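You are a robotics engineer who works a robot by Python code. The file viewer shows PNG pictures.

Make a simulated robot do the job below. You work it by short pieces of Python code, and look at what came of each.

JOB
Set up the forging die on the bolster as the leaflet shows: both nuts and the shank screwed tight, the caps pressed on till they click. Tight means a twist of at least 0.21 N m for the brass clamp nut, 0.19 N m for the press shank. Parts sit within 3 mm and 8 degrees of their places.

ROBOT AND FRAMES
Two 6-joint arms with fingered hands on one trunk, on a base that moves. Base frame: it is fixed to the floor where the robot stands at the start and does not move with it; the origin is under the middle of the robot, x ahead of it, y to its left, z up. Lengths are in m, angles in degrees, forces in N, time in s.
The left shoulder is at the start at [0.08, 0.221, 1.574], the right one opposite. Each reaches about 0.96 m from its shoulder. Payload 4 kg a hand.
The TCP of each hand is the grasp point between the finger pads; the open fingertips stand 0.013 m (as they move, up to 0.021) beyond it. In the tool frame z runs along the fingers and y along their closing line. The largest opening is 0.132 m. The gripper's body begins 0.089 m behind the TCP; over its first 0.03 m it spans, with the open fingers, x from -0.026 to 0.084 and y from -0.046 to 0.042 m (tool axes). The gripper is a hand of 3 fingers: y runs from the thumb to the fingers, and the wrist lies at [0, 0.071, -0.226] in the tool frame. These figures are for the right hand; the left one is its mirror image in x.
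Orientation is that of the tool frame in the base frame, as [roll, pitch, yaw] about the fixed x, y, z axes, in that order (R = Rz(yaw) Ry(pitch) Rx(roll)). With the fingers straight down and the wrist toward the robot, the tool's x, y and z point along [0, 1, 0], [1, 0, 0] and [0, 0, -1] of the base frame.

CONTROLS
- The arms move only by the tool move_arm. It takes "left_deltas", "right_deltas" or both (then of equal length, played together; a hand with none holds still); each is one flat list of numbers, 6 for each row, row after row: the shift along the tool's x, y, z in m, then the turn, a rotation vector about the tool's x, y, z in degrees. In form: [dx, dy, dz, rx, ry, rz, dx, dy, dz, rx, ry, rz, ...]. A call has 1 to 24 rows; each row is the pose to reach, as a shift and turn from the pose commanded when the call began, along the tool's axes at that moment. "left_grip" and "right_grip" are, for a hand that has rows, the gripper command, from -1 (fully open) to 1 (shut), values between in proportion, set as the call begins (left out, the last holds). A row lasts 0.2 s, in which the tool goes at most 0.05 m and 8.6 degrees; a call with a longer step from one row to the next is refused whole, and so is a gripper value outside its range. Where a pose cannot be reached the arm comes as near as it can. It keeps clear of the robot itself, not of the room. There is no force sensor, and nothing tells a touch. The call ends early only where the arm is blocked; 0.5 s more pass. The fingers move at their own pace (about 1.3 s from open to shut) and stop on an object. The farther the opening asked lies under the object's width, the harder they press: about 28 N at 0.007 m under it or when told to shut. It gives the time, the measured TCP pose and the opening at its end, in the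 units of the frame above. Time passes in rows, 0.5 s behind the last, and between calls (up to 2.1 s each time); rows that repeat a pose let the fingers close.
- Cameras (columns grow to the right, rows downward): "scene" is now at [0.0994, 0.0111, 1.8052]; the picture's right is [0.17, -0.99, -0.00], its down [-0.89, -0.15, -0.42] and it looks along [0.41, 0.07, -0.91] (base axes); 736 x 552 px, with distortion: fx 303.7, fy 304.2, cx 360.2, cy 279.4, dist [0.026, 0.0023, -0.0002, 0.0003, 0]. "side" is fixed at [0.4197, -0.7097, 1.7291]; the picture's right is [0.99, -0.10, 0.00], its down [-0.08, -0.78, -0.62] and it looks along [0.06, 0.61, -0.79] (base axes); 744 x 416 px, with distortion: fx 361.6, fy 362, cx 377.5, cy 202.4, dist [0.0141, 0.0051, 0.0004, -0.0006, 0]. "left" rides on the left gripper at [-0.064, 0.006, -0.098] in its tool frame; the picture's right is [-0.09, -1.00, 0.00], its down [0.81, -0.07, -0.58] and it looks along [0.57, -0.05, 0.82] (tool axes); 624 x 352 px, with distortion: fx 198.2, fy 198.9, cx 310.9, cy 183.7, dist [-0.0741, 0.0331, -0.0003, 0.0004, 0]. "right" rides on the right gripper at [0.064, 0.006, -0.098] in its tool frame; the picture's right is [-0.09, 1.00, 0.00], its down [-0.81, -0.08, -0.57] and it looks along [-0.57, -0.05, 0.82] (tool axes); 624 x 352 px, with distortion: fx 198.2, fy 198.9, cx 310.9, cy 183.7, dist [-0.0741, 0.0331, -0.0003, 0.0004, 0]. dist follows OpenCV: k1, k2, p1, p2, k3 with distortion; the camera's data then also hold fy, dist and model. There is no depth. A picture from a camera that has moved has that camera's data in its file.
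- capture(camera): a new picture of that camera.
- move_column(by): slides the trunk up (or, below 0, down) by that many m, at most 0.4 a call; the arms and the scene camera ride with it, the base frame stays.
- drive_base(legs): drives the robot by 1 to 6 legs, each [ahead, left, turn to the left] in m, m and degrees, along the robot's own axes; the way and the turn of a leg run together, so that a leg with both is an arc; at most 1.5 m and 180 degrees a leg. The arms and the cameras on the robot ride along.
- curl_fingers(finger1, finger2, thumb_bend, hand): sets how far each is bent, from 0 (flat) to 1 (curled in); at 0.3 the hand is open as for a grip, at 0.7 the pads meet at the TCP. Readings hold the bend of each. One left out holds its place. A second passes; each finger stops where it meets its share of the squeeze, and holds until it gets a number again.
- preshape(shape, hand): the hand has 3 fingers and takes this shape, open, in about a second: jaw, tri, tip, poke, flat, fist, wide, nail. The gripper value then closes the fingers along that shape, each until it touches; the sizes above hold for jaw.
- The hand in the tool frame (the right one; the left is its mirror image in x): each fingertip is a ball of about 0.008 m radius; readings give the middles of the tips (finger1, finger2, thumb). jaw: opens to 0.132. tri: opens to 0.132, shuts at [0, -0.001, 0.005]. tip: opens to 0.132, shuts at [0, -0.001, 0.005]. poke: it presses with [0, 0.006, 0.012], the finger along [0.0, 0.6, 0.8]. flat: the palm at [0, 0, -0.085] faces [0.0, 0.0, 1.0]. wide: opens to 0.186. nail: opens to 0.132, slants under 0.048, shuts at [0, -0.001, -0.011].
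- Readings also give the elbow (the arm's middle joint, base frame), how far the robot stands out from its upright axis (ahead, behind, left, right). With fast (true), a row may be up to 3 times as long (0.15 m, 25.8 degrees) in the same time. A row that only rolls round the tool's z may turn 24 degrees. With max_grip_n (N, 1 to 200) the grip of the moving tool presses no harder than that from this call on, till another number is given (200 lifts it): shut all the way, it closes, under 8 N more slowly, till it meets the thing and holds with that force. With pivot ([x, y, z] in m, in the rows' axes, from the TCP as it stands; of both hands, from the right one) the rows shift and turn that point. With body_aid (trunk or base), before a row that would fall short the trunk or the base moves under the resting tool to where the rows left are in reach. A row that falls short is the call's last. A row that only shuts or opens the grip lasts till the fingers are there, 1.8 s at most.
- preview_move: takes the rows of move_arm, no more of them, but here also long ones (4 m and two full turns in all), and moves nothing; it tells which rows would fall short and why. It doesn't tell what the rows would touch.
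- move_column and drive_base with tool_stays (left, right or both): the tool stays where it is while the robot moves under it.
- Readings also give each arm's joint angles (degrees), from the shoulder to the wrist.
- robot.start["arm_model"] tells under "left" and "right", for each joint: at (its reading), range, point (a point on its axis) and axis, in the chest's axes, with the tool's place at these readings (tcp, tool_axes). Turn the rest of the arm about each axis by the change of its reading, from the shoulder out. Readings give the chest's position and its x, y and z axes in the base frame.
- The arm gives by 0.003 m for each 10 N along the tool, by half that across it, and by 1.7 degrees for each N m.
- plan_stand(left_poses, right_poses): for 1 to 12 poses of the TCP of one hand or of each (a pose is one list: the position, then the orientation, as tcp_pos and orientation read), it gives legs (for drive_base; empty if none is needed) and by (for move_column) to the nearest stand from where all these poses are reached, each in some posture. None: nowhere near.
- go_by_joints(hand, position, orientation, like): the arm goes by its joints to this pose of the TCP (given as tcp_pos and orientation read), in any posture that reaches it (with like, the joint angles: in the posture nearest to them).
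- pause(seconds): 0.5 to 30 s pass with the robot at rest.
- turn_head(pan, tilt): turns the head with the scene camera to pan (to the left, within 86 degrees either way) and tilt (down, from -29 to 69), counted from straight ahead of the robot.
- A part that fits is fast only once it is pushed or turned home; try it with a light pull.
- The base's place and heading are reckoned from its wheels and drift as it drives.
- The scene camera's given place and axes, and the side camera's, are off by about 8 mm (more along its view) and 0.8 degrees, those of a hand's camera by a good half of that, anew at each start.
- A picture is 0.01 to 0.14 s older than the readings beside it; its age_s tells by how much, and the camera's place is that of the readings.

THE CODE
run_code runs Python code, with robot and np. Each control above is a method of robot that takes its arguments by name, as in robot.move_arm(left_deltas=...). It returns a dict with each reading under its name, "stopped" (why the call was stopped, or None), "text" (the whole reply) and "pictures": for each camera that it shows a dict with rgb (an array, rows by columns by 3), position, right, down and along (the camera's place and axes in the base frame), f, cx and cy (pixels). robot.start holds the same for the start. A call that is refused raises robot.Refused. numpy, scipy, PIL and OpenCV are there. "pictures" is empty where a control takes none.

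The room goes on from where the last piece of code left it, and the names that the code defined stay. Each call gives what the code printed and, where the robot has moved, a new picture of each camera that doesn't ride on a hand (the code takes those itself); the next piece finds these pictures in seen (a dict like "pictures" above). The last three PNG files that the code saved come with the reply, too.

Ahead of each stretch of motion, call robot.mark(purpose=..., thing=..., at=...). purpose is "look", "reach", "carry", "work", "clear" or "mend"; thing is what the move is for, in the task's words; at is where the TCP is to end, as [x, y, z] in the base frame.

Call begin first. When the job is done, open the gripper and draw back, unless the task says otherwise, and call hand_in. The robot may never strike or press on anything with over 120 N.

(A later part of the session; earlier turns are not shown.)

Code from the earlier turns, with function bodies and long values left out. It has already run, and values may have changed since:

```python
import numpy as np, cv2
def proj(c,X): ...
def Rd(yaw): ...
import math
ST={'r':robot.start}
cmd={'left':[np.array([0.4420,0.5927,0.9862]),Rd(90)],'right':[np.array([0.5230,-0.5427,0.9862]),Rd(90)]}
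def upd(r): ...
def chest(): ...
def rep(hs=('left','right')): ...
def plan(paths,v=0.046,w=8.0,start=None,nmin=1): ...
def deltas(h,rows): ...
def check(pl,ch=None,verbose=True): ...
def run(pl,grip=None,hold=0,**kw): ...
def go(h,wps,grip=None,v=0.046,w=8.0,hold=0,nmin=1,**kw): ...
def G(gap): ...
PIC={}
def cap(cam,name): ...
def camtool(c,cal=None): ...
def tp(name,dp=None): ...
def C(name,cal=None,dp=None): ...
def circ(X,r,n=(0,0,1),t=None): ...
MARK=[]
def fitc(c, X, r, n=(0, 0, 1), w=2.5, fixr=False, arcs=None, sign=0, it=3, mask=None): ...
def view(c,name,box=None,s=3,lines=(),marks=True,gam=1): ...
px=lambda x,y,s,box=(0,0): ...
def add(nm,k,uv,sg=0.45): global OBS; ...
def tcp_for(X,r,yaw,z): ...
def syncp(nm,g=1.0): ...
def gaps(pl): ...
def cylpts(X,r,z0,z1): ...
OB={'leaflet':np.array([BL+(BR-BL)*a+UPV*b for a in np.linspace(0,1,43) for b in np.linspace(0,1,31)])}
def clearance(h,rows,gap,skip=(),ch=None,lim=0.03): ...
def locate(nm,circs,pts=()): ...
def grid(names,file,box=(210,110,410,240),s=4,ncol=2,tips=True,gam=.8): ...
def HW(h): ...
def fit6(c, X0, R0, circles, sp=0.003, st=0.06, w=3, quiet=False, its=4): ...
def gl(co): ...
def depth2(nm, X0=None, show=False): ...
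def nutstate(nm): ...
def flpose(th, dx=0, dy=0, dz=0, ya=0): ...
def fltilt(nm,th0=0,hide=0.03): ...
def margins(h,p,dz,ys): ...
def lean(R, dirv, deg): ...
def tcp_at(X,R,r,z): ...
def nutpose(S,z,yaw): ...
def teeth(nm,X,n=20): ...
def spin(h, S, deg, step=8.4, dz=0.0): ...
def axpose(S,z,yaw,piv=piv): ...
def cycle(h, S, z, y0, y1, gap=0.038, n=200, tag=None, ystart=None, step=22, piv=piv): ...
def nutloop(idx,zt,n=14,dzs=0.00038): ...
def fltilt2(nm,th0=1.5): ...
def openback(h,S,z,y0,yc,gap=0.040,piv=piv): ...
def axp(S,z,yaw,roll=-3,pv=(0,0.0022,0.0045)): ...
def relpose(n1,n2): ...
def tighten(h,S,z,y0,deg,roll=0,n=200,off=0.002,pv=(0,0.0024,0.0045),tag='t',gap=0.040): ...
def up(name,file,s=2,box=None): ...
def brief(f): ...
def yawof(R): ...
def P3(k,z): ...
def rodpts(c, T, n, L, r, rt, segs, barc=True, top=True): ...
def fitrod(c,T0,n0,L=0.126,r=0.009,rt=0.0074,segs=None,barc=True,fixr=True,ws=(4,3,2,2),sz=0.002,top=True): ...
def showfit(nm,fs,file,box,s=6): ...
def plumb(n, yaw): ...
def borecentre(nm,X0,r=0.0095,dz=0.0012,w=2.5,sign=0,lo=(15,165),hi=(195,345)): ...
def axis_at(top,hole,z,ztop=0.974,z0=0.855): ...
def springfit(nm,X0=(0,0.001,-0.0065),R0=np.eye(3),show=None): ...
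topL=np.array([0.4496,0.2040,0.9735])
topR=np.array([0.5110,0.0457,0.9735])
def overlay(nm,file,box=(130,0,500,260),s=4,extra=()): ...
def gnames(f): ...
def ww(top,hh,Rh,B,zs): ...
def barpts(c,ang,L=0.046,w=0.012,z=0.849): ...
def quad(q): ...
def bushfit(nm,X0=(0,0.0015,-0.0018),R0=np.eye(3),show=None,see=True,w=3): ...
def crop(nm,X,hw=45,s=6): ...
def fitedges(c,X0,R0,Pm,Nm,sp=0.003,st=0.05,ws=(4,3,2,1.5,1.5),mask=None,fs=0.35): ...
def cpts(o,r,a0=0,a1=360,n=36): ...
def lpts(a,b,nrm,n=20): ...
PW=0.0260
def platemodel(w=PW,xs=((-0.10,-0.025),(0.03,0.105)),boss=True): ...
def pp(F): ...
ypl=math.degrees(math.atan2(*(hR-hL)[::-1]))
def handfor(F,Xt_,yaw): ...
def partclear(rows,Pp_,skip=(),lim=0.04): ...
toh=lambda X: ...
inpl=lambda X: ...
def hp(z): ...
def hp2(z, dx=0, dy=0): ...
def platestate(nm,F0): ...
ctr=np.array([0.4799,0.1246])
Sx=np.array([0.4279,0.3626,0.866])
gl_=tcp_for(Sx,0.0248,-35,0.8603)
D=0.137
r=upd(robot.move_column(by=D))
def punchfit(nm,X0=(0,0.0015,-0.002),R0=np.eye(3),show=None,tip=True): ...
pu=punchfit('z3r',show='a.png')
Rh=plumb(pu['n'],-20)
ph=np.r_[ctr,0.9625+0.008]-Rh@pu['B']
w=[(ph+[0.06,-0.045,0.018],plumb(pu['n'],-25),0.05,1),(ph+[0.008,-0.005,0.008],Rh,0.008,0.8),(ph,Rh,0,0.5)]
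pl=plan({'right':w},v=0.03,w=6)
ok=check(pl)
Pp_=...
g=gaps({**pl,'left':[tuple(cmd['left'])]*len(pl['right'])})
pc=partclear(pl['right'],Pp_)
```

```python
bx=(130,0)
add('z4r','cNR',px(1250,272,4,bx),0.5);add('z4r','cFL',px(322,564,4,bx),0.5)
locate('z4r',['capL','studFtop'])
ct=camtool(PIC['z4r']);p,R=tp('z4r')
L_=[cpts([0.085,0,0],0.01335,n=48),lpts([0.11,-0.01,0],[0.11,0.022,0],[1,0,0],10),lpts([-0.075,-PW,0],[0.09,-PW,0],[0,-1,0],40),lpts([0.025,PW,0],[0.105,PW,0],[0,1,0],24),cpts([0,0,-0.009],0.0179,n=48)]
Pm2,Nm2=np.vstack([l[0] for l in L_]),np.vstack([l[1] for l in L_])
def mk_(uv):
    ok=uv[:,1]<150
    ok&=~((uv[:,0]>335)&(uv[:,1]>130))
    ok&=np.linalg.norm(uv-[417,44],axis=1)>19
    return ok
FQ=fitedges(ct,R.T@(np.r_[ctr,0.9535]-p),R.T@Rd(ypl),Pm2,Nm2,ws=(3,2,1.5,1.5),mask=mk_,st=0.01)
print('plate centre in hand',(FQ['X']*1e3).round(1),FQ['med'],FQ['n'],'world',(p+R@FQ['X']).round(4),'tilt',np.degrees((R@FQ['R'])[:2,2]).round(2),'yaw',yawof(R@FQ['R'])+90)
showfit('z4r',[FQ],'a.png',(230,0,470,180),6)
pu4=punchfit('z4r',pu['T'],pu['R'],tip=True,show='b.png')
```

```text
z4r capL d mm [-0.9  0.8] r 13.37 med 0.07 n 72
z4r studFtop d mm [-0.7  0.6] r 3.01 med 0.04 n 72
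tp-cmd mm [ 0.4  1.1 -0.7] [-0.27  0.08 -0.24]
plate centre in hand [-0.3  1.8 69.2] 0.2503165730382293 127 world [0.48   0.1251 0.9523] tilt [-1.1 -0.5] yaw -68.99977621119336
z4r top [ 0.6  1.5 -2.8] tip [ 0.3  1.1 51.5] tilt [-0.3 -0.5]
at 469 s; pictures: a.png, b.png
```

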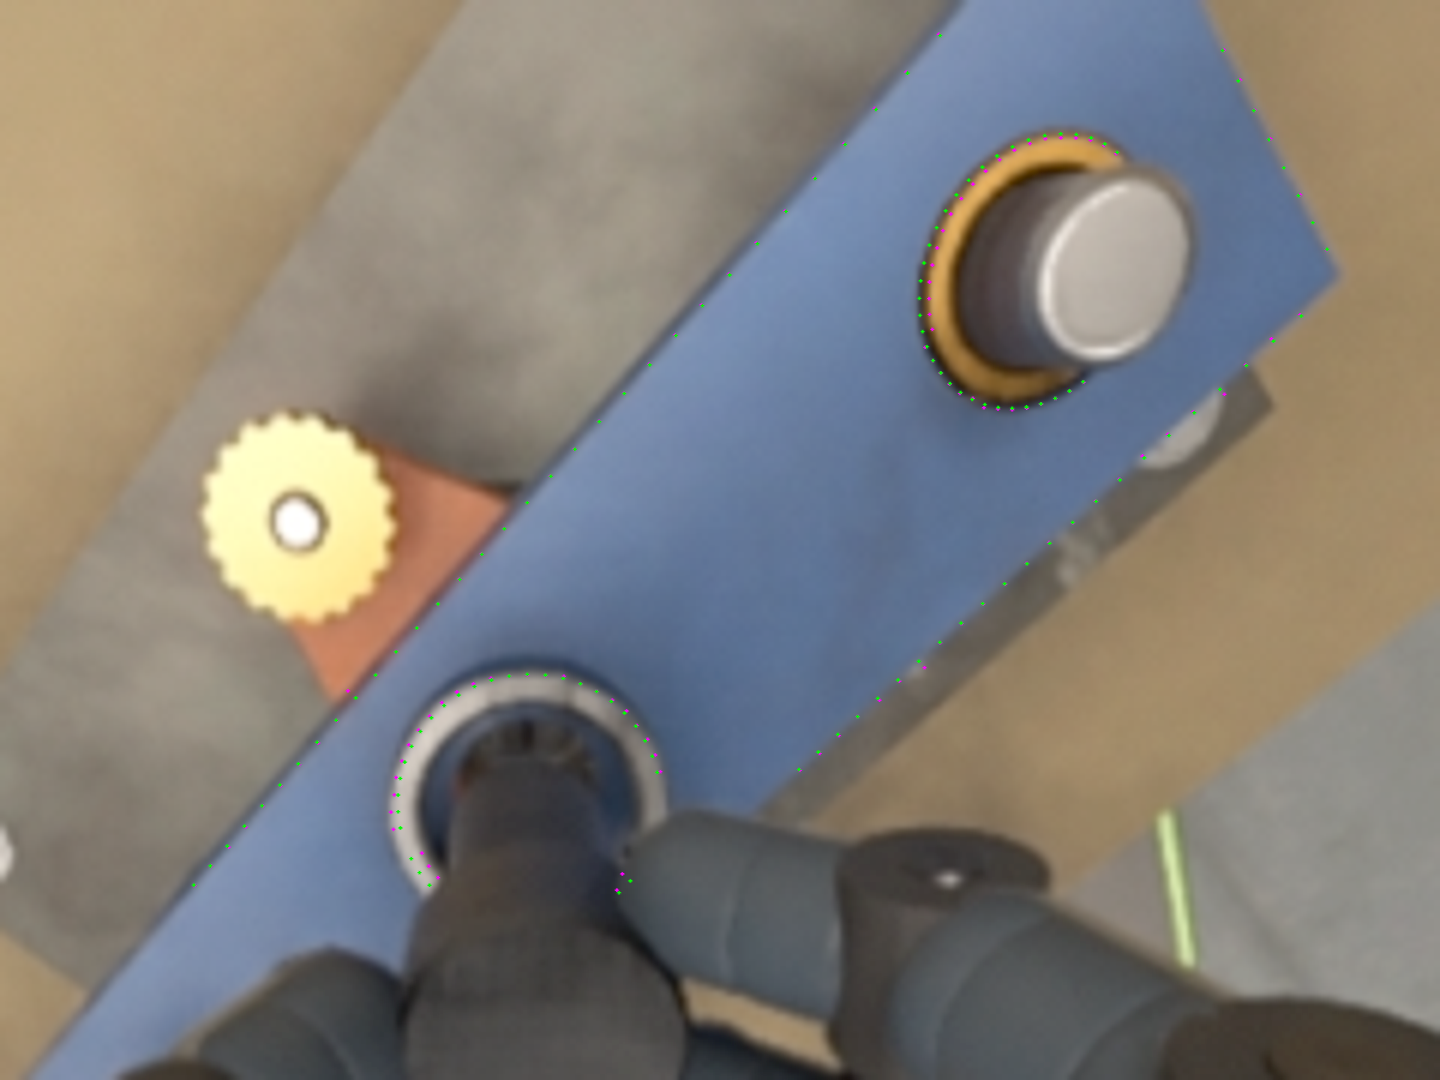

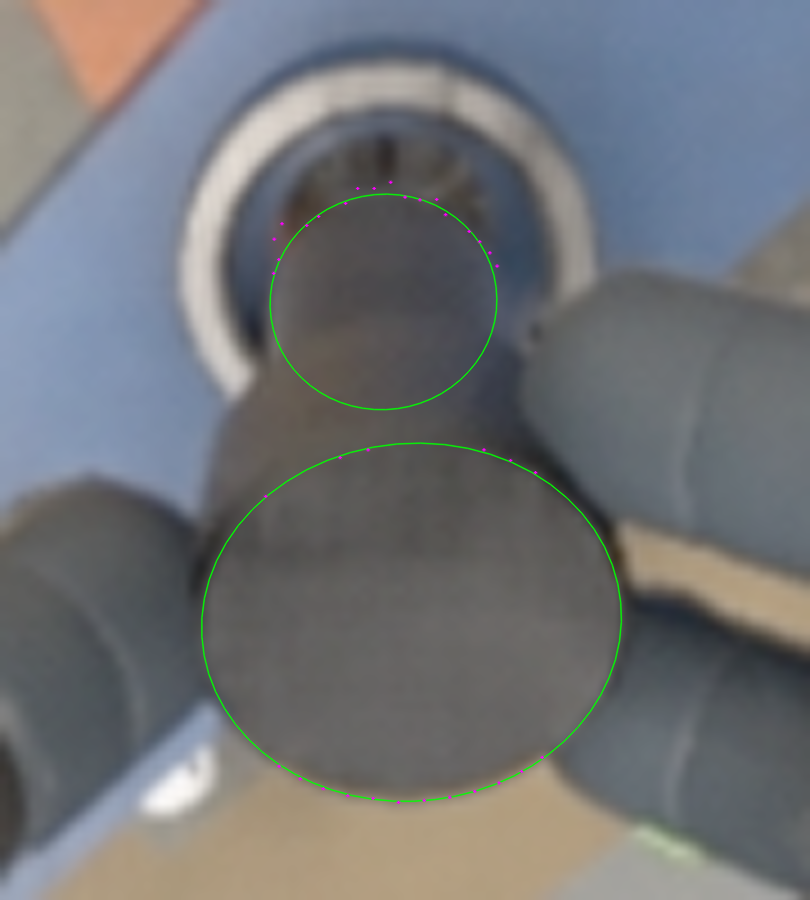

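```python
syncp('z4r');p0,R=cmd['right']
Hc=p0+R@np.array([-0.0003,0.0018,0.0685]);print(Hc)
Bp=np.array([0.0001,0.0013,0.0516]);Rh=plumb([-0.007,-0.003,1],-20)
go('right',[(np.r_[Hc[:2],0.9565]-Rh@Bp,Rh,0,1)],v=0.006)
cap('right','z5r');ct=camtool(PIC['z5r']);p,R=tp('z5r')
def mk_(uv):
    ok=(uv[:,1]<150)&~((uv[:,0]>335)&(uv[:,1]>130))&(np.linalg.norm(uv-proj(C('z5r'),topR)[0],axis=1)>22)
    return ok
FQ5=fitedges(ct,R.T@(Hc-p),R.T@Rd(ypl),Pm2,Nm2,ws=(3,2,1.5,1.5),mask=mk_,st=0.01,sp=[.003,.003,.001])
print('plate centre in hand',(FQ5['X']*1e3).round(1),FQ5['med'],FQ5['n'])
fb=fitc(ct,FQ5['X']-[0,0,0.009],0.0146,w=2,arcs=[(170,330)],sign=1);print('boss inner',fb['X']*1e3,fb['r'],fb['med'])
view(ct,'a.png',box=(275,100,365,205),s=9,gam=0.6);MARK.clear()
```

```text
[0.48   0.1251 0.953 ]
right t 469.7 pos [0.4807 0.1261 1.0092] err mm [ 0.7 -0.5  1.1] rot [0.36 0.19 0.4 ] gap 0.0211 q [-36.8, 13.1, 0.0, 84.2, 23.1, -64.1, 142.4] chest z 1.5851 stopped None
plate centre in hand [ 0.3  1.5 56.6] 0.22322775158228447 113
boss inner [-0.5399  1.2587 47.5504] 0.015586360084985727 0.04714614543005769
at 470 s; pictures: scene, side, a.png
```

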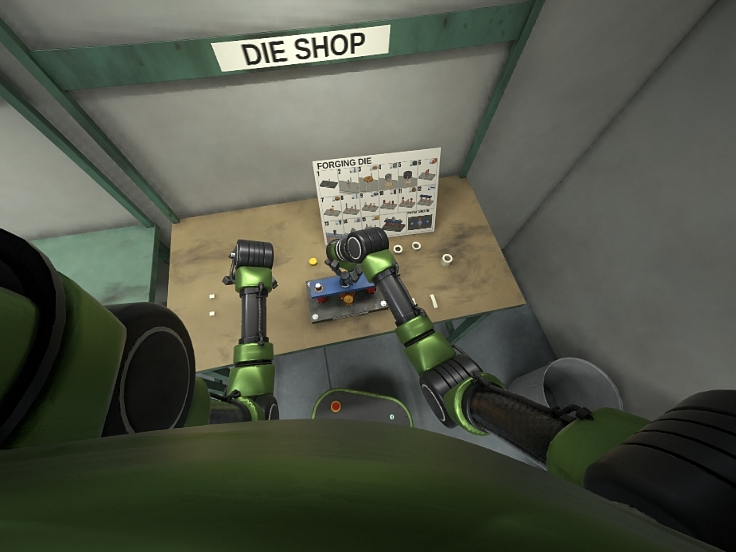

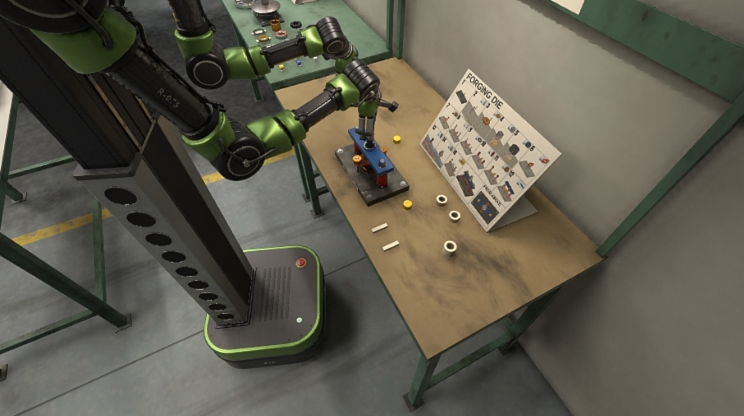

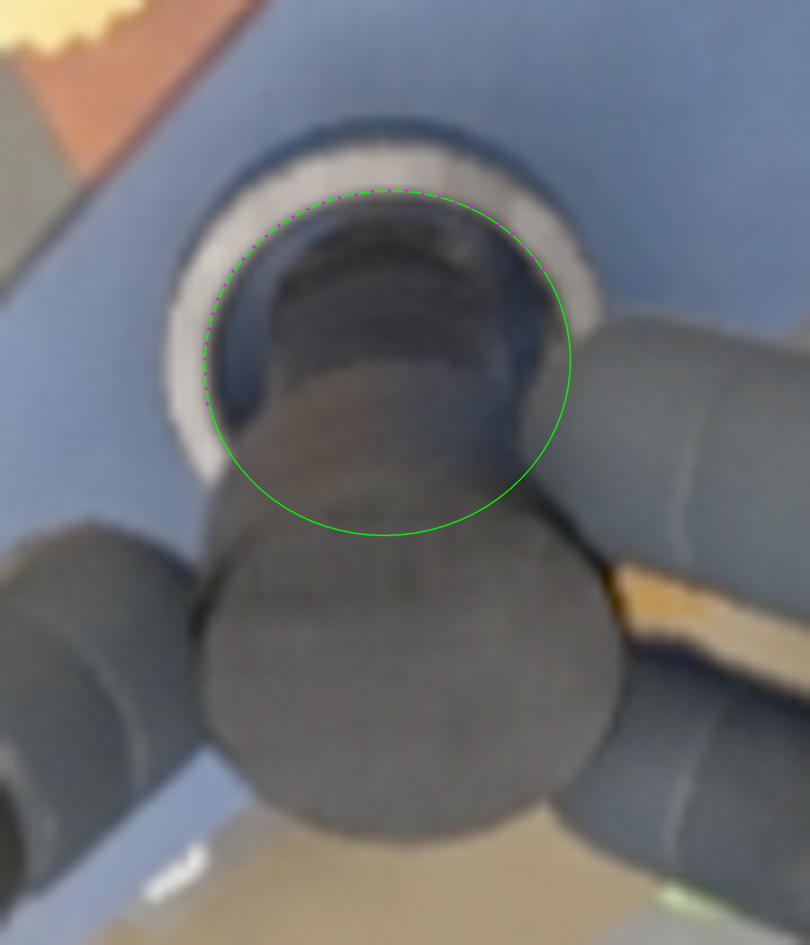

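```python
p0,R=cmd['right']
run({'right':[(p0-[0,0,z],R) for z in(0.003,0.006,0.010,0.017,0.025,0.031,0.034)]});rep(('right',))
cap('right','z6r');pu6=punchfit('z6r',pu['T'],pu['R'],tip=False)
grid(['z5r','z6r'],'a.png',box=(250,90,390,230),s=6,ncol=2,gam=0.6)
```

```text
right t 471.4 pos [0.48   0.1265 0.9757] err mm [-0.  -0.1  1.6] rot [0.42 0.06 0.4 ] gap 0.0215 q [-36.9, 13.4, 0.0, 78.5, 24.2, -59.0, 139.9] chest z 1.5857 stopped None
z6r top [ 0.5  1.2 -2.8] tip [ 0.   1.2 51.4] tilt [-0.5 -0. ]
at 471 s; pictures: scene, side, a.png
```

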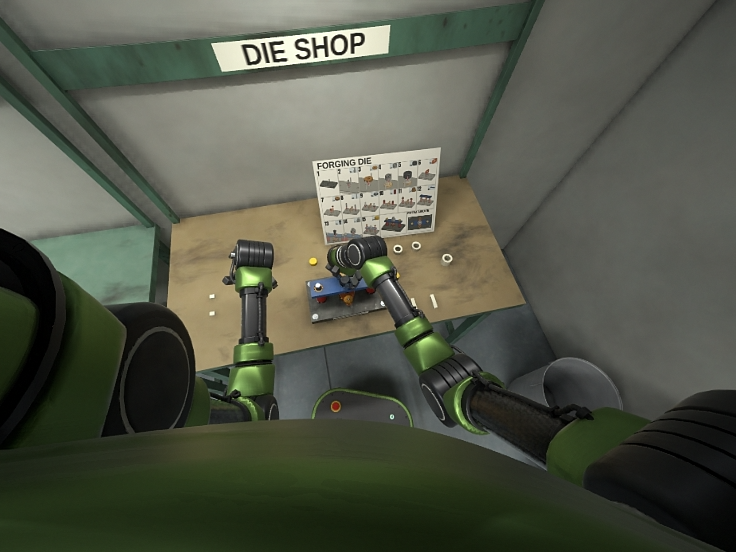

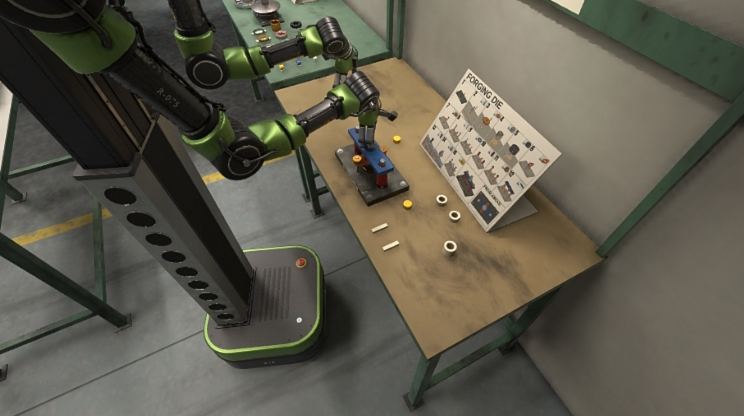

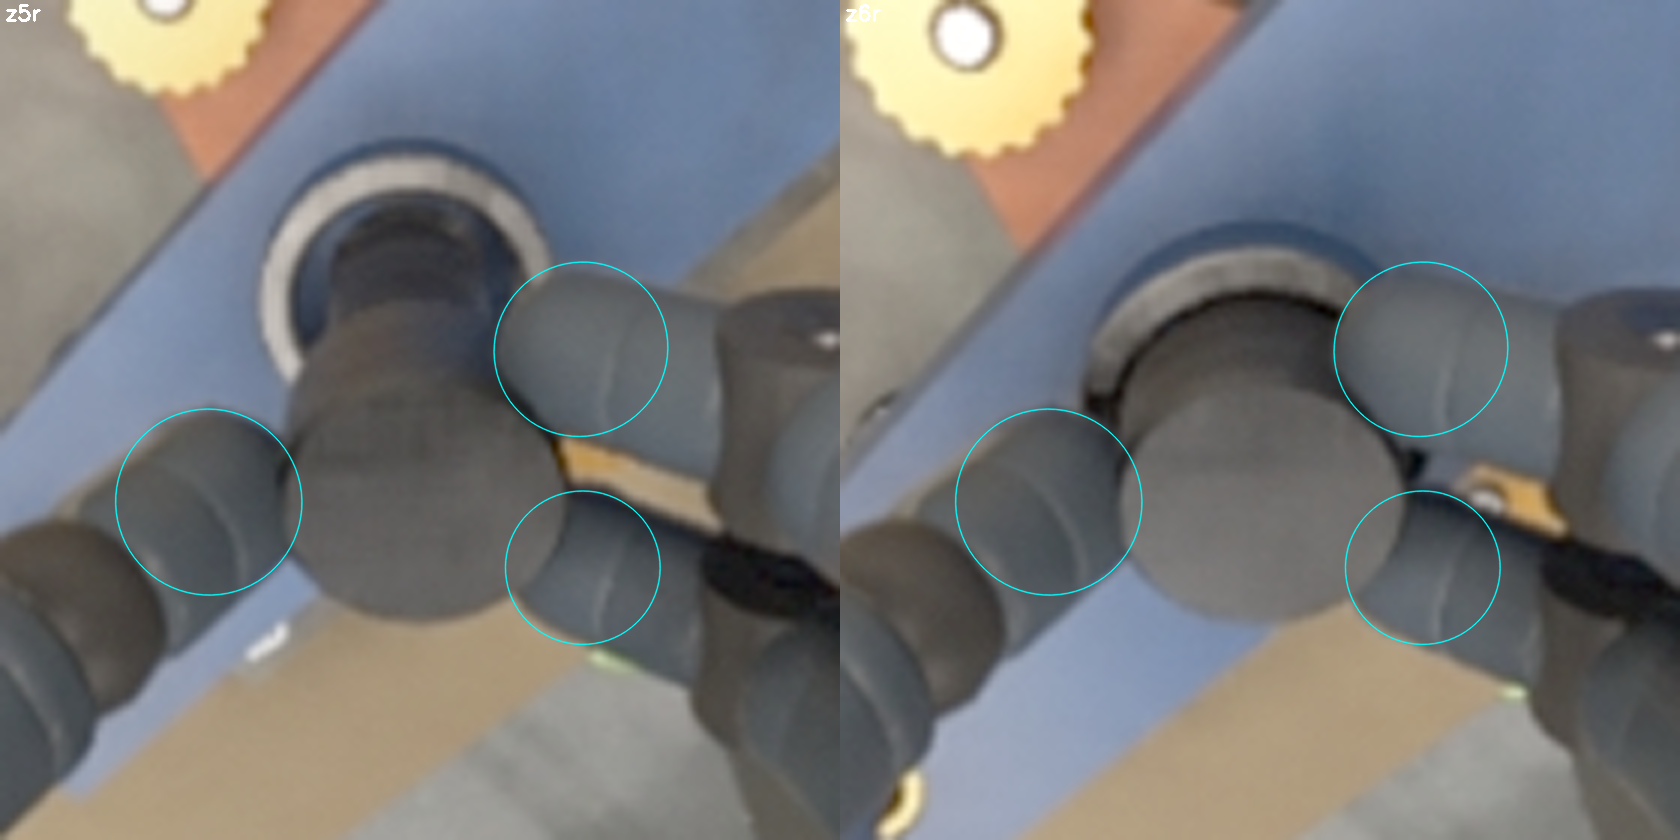

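```python
robot.mark(purpose='clear',thing='black punch',at=[0.54,-0.08,1.03])
run({'right':[tuple(cmd['right'])]},{'right':G(0.045)});rep(('right',))
cap('right','z7r');ct=camtool(PIC['z7r']);p,R=tp('z7r')
Xh,_=fit6(ct,np.array([0.0003,0.0012,0.005]),np.eye(3),[(np.zeros(3),0.0129,None)],st=0.002,sp=[.0006,.002,.005],w=5,its=6);print('head top',Xh*1e3,p+R@Xh)
grid(['z6r','z7r'],'a.png',box=(250,90,390,230),s=6,ncol=2,gam=0.6);view(ct,'b.png',box=(275,110,365,205),s=9,gam=0.6);MARK.clear()
```

```text
right t 472.9 pos [0.4799 0.1255 0.9736] err mm [-0.1 -1.1 -0.5] rot [0.42 0.06 0.4 ] gap 0.0464 q [-36.9, 13.3, 0.0, 78.2, 24.3, -58.7, 139.7] chest z 1.5861 stopped None
fit6 X [0.0007 0.001  0.0027] turn [0. 0. 0.] med 0.2
head top [0.6968 0.9513 2.6717] [0.4801 0.1248 0.9715]
at 473 s; pictures: scene, side, a.png, b.png
```

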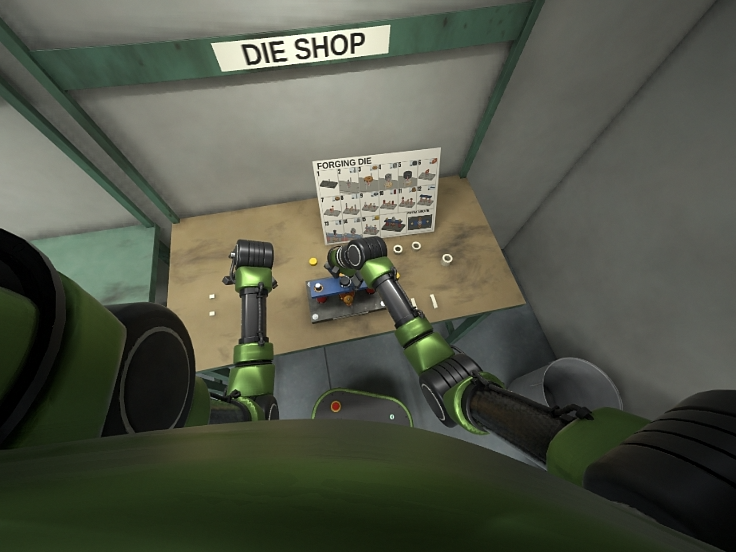

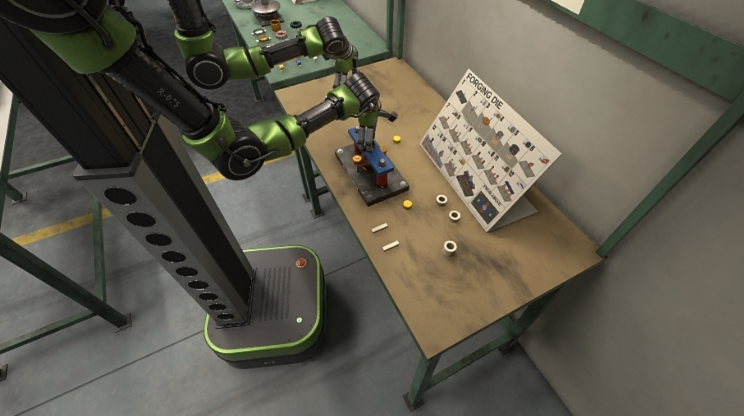

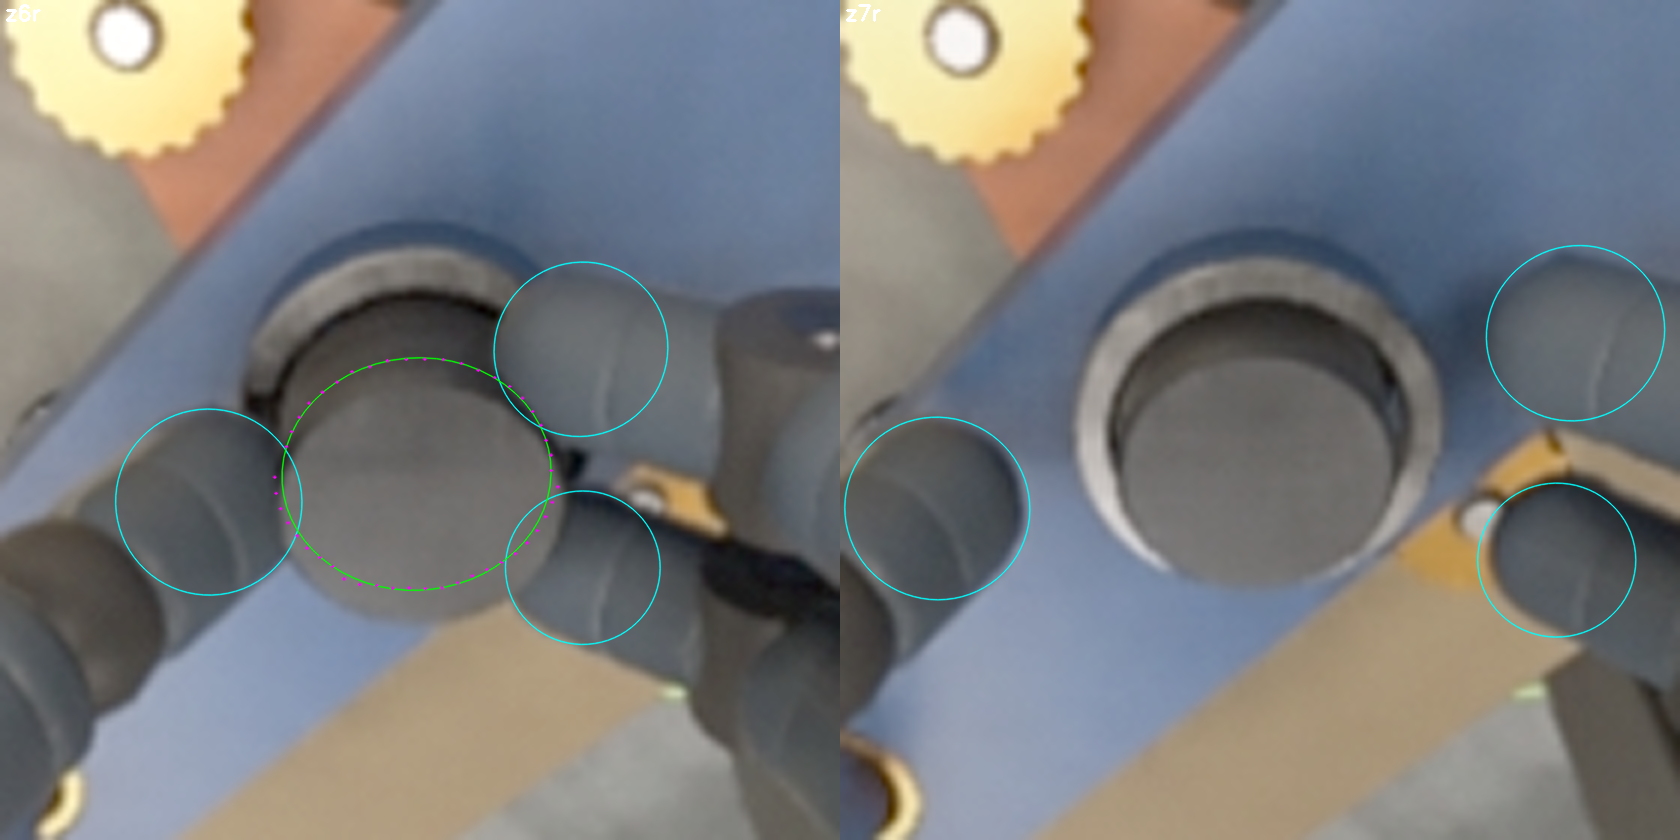

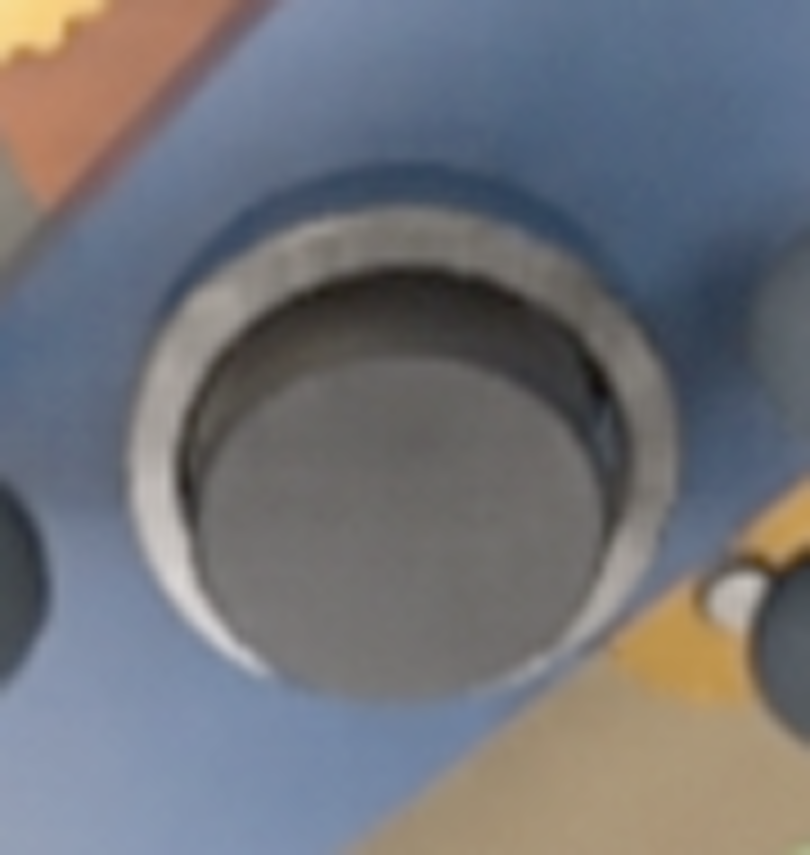

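```python
ct=camtool(PIC['z5r'])
for hh in(0.014,0.016,0.018,0.020):
    uv=proj(ct,circ(pu['T']+[0,0,hh],0.0138));print(hh,uv[:,1].min().round(1),end='; ')
print('seen 140.0')
def shankfit(nm,X0=(0,0.0015,-0.033),R0=np.eye(3),show=None,st=0.06,sp=(.003,.003,.0015),w=4,foot=True):
    ct=camtool(PIC[nm]);MARK.clear()
    cs=[(np.zeros(3),0.0113,[(-20,200)]),(np.array([0,0,0.0268]),0.0239,[(115,165),(15,60)])]
    if foot: cs.append((np.array([0,0,0.0507]),0.0248,[(225,320)]))
    X,R=fit6(ct,np.array(X0),R0,cs,sp=list(sp),st=st,w=w,its=6,quiet=True)
    B=X+R@[0,0,0.0512];print(nm,'top',(X*1e3).round(1),'foot',(B*1e3).round(1),'tilt',np.degrees(R[:2,2]).round(1))
    if show: view(ct,show,box=(245,115,365,255),s=7,gam=0.8)
    MARK.clear();return dict(T=X,B=B,n=R[:,2],R=R)
s2=shankfit('z2l');s3=shankfit('z3l');cap('left','z8l');sk=shankfit('z8l',show='a.png')
ctr=np.array([0.4801,0.1249]);OB['boss']=np.vstack([cylpts(ctr,0.018,0.954,0.9625),cylpts(ctr,0.0138,0.963,0.971)])
RhL=plumb(sk['n'],-8);phL=np.r_[ctr,0.9712+0.006]-RhL@sk['B']
pR_,RR_=cmd['right'];park=np.array([0.63,-0.155,0.972])
plR=plan({'right':[(pR_+[0,0,0.03],RR_,0.012,0.7),(pR_+[0.075,-0.03,0.03],-5,0.04,1),(park,35,0,1)]},v=0.046,w=8.3)['right']
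nroll=11;rowsR=plR+[(park,Rd(35+(285-35)*(i+1)/nroll)) for i in range(nroll)]
plL=plan({'left':[(phL+[-0.022,0.11,0.026],plumb(sk['n'],-20),0.05,1),(phL+[-0.003,0.015,0.014],RhL,0.012,0.8),(phL,RhL,0,0.5)]},v=0.026,w=6)['left']
n0=len(rowsR)-len(plL);print(len(plR),len(rowsR),len(plL))
rowsL=[tuple(cmd['left'])]*n0+plL
pl={'left':rowsL,'right':rowsR};ok=check(pl);print(ok,gaps(pl),clearance('right',rowsR,0.046),clearance('left',rowsL,0.043))
Sp_=np.array([sk['T']+sk['R']@[0.025*math.cos(t),0.025*math.sin(t),0.0512] for t in np.linspace(0,6.28,24)]);print(partclear(plL,Sp_))
print(robot.preview_move(left_deltas=deltas('left',rowsL),right_deltas=deltas('right',rowsR))['text'][:700])
```

```text
0.014 141.6; 0.016 140.2; 0.018 138.9; 0.02 137.6; seen 140.0
z2l top [ -1.9   0.8 -33.2] foot [-0.8  1.2 18. ] tilt [1.2 0.5]
z3l top [ -1.5   1.3 -32.8] foot [-0.8  1.3 18.4] tilt [ 0.7 -0. ]
z8l top [ -1.5   1.3 -32.8] foot [-0.8  1.3 18.4] tilt [ 0.8 -0. ]
10 21 13
left 21 rows; margins [35, 35, 35, 35, 35, 35, 35, 35, 39, 39, 36, 31, 27, 23, 19, 16, 13, 11, 9, 10, 10] max jump 6 end q [ -23.    7.    0.   89.  -40. -105.  -83.] elbow z min 1.21
right 21 rows; margins [31, 39, 45, 39, 33, 28, 23, 19, 15, 9, -99, -99, -99, -99, 1, 17, 29, 38, 43, 13, 5] max jump 326 end q [ -5.  16.   0.  73.   8. -50. 167.] elbow z min 1.231
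Traceback (most recent call last):
  File "code31", line 10, in gaps
    N=len(next(iter(pl.values())));return round(min(armgap(pl['left'][i] if 'left' in pl else cmd['left'],pl['right'][i] if 'right' in pl else cmd['right']) for i in range(N)),3)
                                                ~~~^^^^^^^^^^^^^^^^^^^^^^^^^^^^^^^^^^^^^^^^^^^^^^^^^^^^^^^^^^^^^^^^^^^^^^^^^^^^^^^^^^^^^^^^^^^^^^^^^^^^^^^^^^^^^^^^^^^^^^^^^^^^
  File "code31", line 10, in <genexpr>
    N=len(next(iter(pl.values())));return round(min(armgap(pl['left'][i] if 'left' in pl else cmd['left'],pl['right'][i] if 'right' in pl else cmd['right']) for i in range(N)),3)
                                                    ~~~~~~^^^^^^^^^^^^^^^^^^^^^^^^^^^^^^^^^^^^^^^^^^^^^^^^^^^^^^^^^^^^^^^^^^^^^^^^^^^^^^^^^^^^^^^^^^^^^^^^^^
  File "code31", line 8, in armgap
    a=chain('left',*L);b=chain('right',*Rr_);return min(segd(a[i],a[i+1],b[j],b[j+1]) for i in range(4) for j in range(4))
                         ~~~~~^^^^^^^^^^^^^^
  File "code31", line 5, in chain
    ch=chest() if ch is None else ch;q=aik(h,p,R,ch)[0][0];pts=armpts(h,q,ch)
                                       ~~~~~~~~~~~~~^^^
IndexError: list index out of range
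at 473 s; pictures: a.png
```

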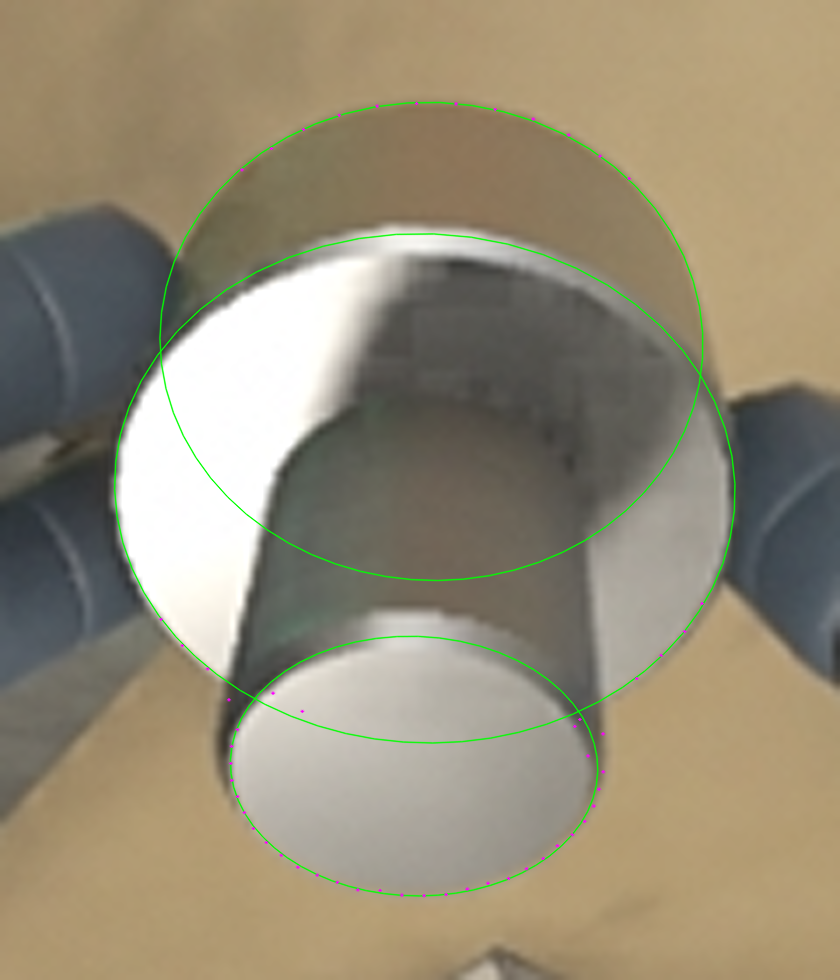

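```python
skn=np.array([-0.003,-0.004,1.]);skB=np.array([-0.0005,0.0013,0.0184])
RhL=plumb(skn,-10);phL=np.r_[ctr,0.9712+0.006]-RhL@skB
for d,z in((0.52,0.96),(0.53,0.96),(0.52,0.94),(0.51,0.93),(0.50,0.92)):
    pk=np.array([0.08+d*math.cos(math.radians(6)),-0.221+d*math.sin(math.radians(6)),z])
    m=margins('right',pk,chest()[2]-1.574,list(range(30,255,15)));print(d,z,[x[0] if x else None for x in m],min(x[1] for x in m if x))
```

```text
0.52 0.96 [14, 9, 6, 5, 4, 4, 5, 6, 10, 15, 22, 30, 38, 47, 55] 29
0.53 0.96 [15, 11, 9, 9, None, None, 9, 9, 12, 17, 23, 31, 39, 48, 56] 22
0.52 0.94 [18, 14, 12, None, None, None, 14, 12, 15, 19, 25, 33, 41, 50, 58] 16
0.51 0.93 [18, 14, 12, 13, None, None, 13, 12, 15, 19, 26, 33, 42, 51, 59] 20
0.5 0.92 [19, 15, 12, 12, 14, 14, 12, 13, 15, 20, 26, 34, 43, 52, 60] 16
at 473 s; pictures: none, as the robot has not moved
```

```python
d=0.508;park=np.array([0.08+d*math.cos(math.radians(7)),-0.221+d*math.sin(math.radians(7)),0.94])
print(margins('right',park,chest()[2]-1.574,list(range(30,260,15))))
plR=plan({'right':[(pR_+[0,0,0.03],RR_,0.012,0.7),(pR_+[0.085,-0.045,0.03],-5,0.04,1),(park+[0,0.06,0.03],25,0.04,1),(park,35,0,1)]},v=0.046,w=8.3)['right']
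nroll=10;yend=250;rowsR=plR+[(park,Rd(35+(yend-35)*(i+1)/nroll)) for i in range(nroll)]
plL=plan({'left':[(phL+[-0.022,0.11,0.026],plumb(skn,-20),0.05,1),(phL+[-0.003,0.015,0.014],RhL,0.012,0.8),(phL,RhL,0,0.5)]},v=0.026,w=6)['left']
n0=len(rowsR)-len(plL);print(len(plR),len(rowsR),len(plL))
rowsL=[tuple(cmd['left'])]*n0+plL
pl={'left':rowsL,'right':rowsR};ok=check(pl);g=gaps(pl);cr=clearance('right',rowsR,0.046);cl=clearance('left',rowsL,0.043);pc=partclear(plL,Sp_) if 'Sp_' in globals() else None
Sp_=np.array([skB+[0.025*math.cos(t),0.025*math.sin(t),0] for t in np.linspace(0,6.28,24)]);pc=partclear(plL,Sp_);print(ok,g,cr,cl,pc)
pv=robot.preview_move(left_deltas=deltas('left',rowsL),right_deltas=deltas('right',rowsR));print(pv['text'][:700])
```

```text
[(16, 49), (12, 43), (9, 36), (7, 31), (7, 27), (7, 27), (7, 31), (9, 37), (12, 43), (17, 49), (23, 56), (31, 61), (40, 66), (49, 71), (57, 74), (64, 76)]
10 20 13
left 20 rows; margins [35, 35, 35, 35, 35, 35, 35, 39, 39, 36, 32, 27, 23, 20, 17, 15, 12, 11, 11, 12] max jump 6 end q [ -23.    6.    0.   91.  -40. -103.  -84.] elbow z min 1.21
right 20 rows; margins [31, 38, 46, 40, 34, 28, 22, 17, 15, 15, 9, 4, 0, 6, 10, 17, 26, 38, 46, 32] max jump 25 end q [ -11.   11.    0.   75.  -24.  -53. -140.] elbow z min 1.225
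True 0.193 {'pilR': 0.019, 'plate': 0.023, 'boss': 0.014} {'pilL': 0.029, 'plate': 0.028, 'boss': 0.017} {'pilL': 0.021, 'plate': 0.024, 'boss': 0.012}
right hand would fall short: row 16, 17, 18, 19, 20 (row 16: joint 6 at its end (1 is at the shoulder); short by 0.001 m and 117.0 degrees; another posture of the arm reaches the last pose; with body_aid the robot looks for a place from which the rows are in reach)
left fingertips at the last pose, as now bent (base frame): [[0.464, 0.1, 0.99], [0.488, 0.096, 0.99], [0.486, 0.155, 0.991]]
right fingertips at the last pose, as now bent (base frame): [[0.553, -0.159, 0.934], [0.561, -0.137, 0.934], [0.615, -0.169, 0.935]]
at 473 s; pictures: scene, side
```

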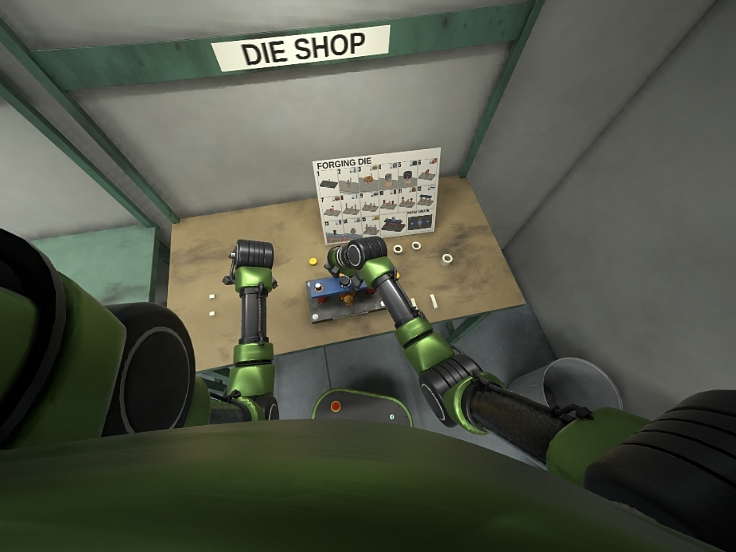

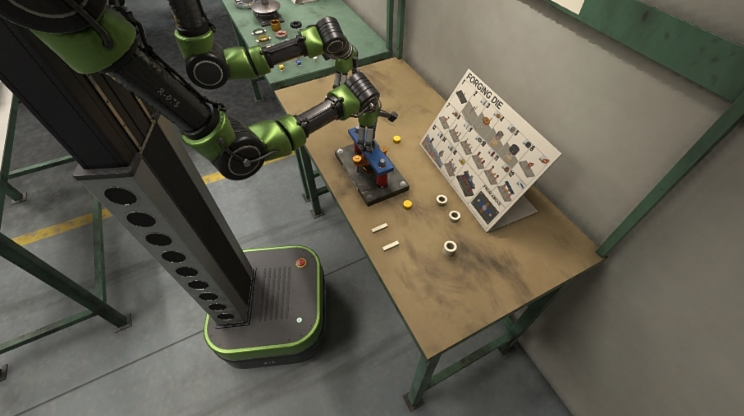

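```python
_deltas0=deltas if '_deltas0' not in globals() else _deltas0
def deltas(h,rows):
    a=np.array(_deltas0(h,rows),float).reshape(-1,6);prev=np.zeros(3)
    for r_ in a:
        v=r_[3:];n=np.linalg.norm(v)
        if n>1e-6:
            alt=v*(1-360/n)
            if np.linalg.norm(alt-prev)<np.linalg.norm(v-prev): r_[3:]=alt
        prev=r_[3:].copy()
    return a.ravel().tolist()
print(np.array(deltas('right',rowsR)).reshape(-1,6)[-8:].round(3))
pv=robot.preview_move(left_deltas=deltas('left',rowsL),right_deltas=deltas('right',rowsR));print(pv['text'][:400])
if 'every row is in reach' in pv['text']:
    robot.mark(purpose='carry',thing='press shank',at=[float(ctr[0]),float(ctr[1]),0.978])
    run(pl,{'right':G(0.046)});rep()
    cap('left','z9l');sk=shankfit('z9l',sk['T'],sk['R'])
    overlay('z9l','b.png',box=(110,0,510,300),s=4,extra=[circ(np.r_[ctr,0.9625],0.018),circ(topR,0.0074),circ(topL,0.0074)])
```

```text
[[   0.195    0.233    0.036    0.523   -0.065 -119.499]
 [   0.195    0.233    0.036    0.568    0.037 -140.999]
 [   0.195    0.233    0.036    0.606    0.156 -162.499]
 [   0.195    0.233    0.036    0.634    0.298 -183.999]
 [   0.195    0.233    0.036    0.649    0.471 -205.498]
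 [   0.195    0.233    0.036    0.646    0.686 -226.998]
 [   0.195    0.233    0.036    0.616    0.965 -248.497]
 [   0.195    0.233    0.036    0.54     1.35  -269.995]]
every row is in reach
left fingertips at the last pose, as now bent (base frame): [[0.464, 0.1, 0.99], [0.488, 0.096, 0.99], [0.486, 0.155, 0.991]]
right fingertips at the last pose, as now bent (base frame): [[0.553, -0.159, 0.934], [0.561, -0.137, 0.934], [0.615, -0.169, 0.935]]
left t 477.4 pos [0.4809 0.1255 0.9957] err mm [ 0.1 -0.7  0.1] rot [-0.25  0.12 -0.1 ] gap 0.0425 q [-22.8, 5.8, 0.0, 91.6, -39.9, -103.7, -84.8] chest z 1.586 stopped None
right t 477.4 pos [ 0.5864 -0.1593  0.9396] err mm [ 2.2 -0.2 -0.4] rot [-0.07 -0.19  0.3 ] gap 0.0467 q [-11.1, 10.5, 0.0, 76.3, -24.3, -53.4, -140.3] chest z 1.586 stopped None
z9l top [ -2.1   1.2 -33.2] foot [-1.1  0.9 17.9] tilt [ 1.2 -0.3]
at 477 s; pictures: scene, side, b.png
```

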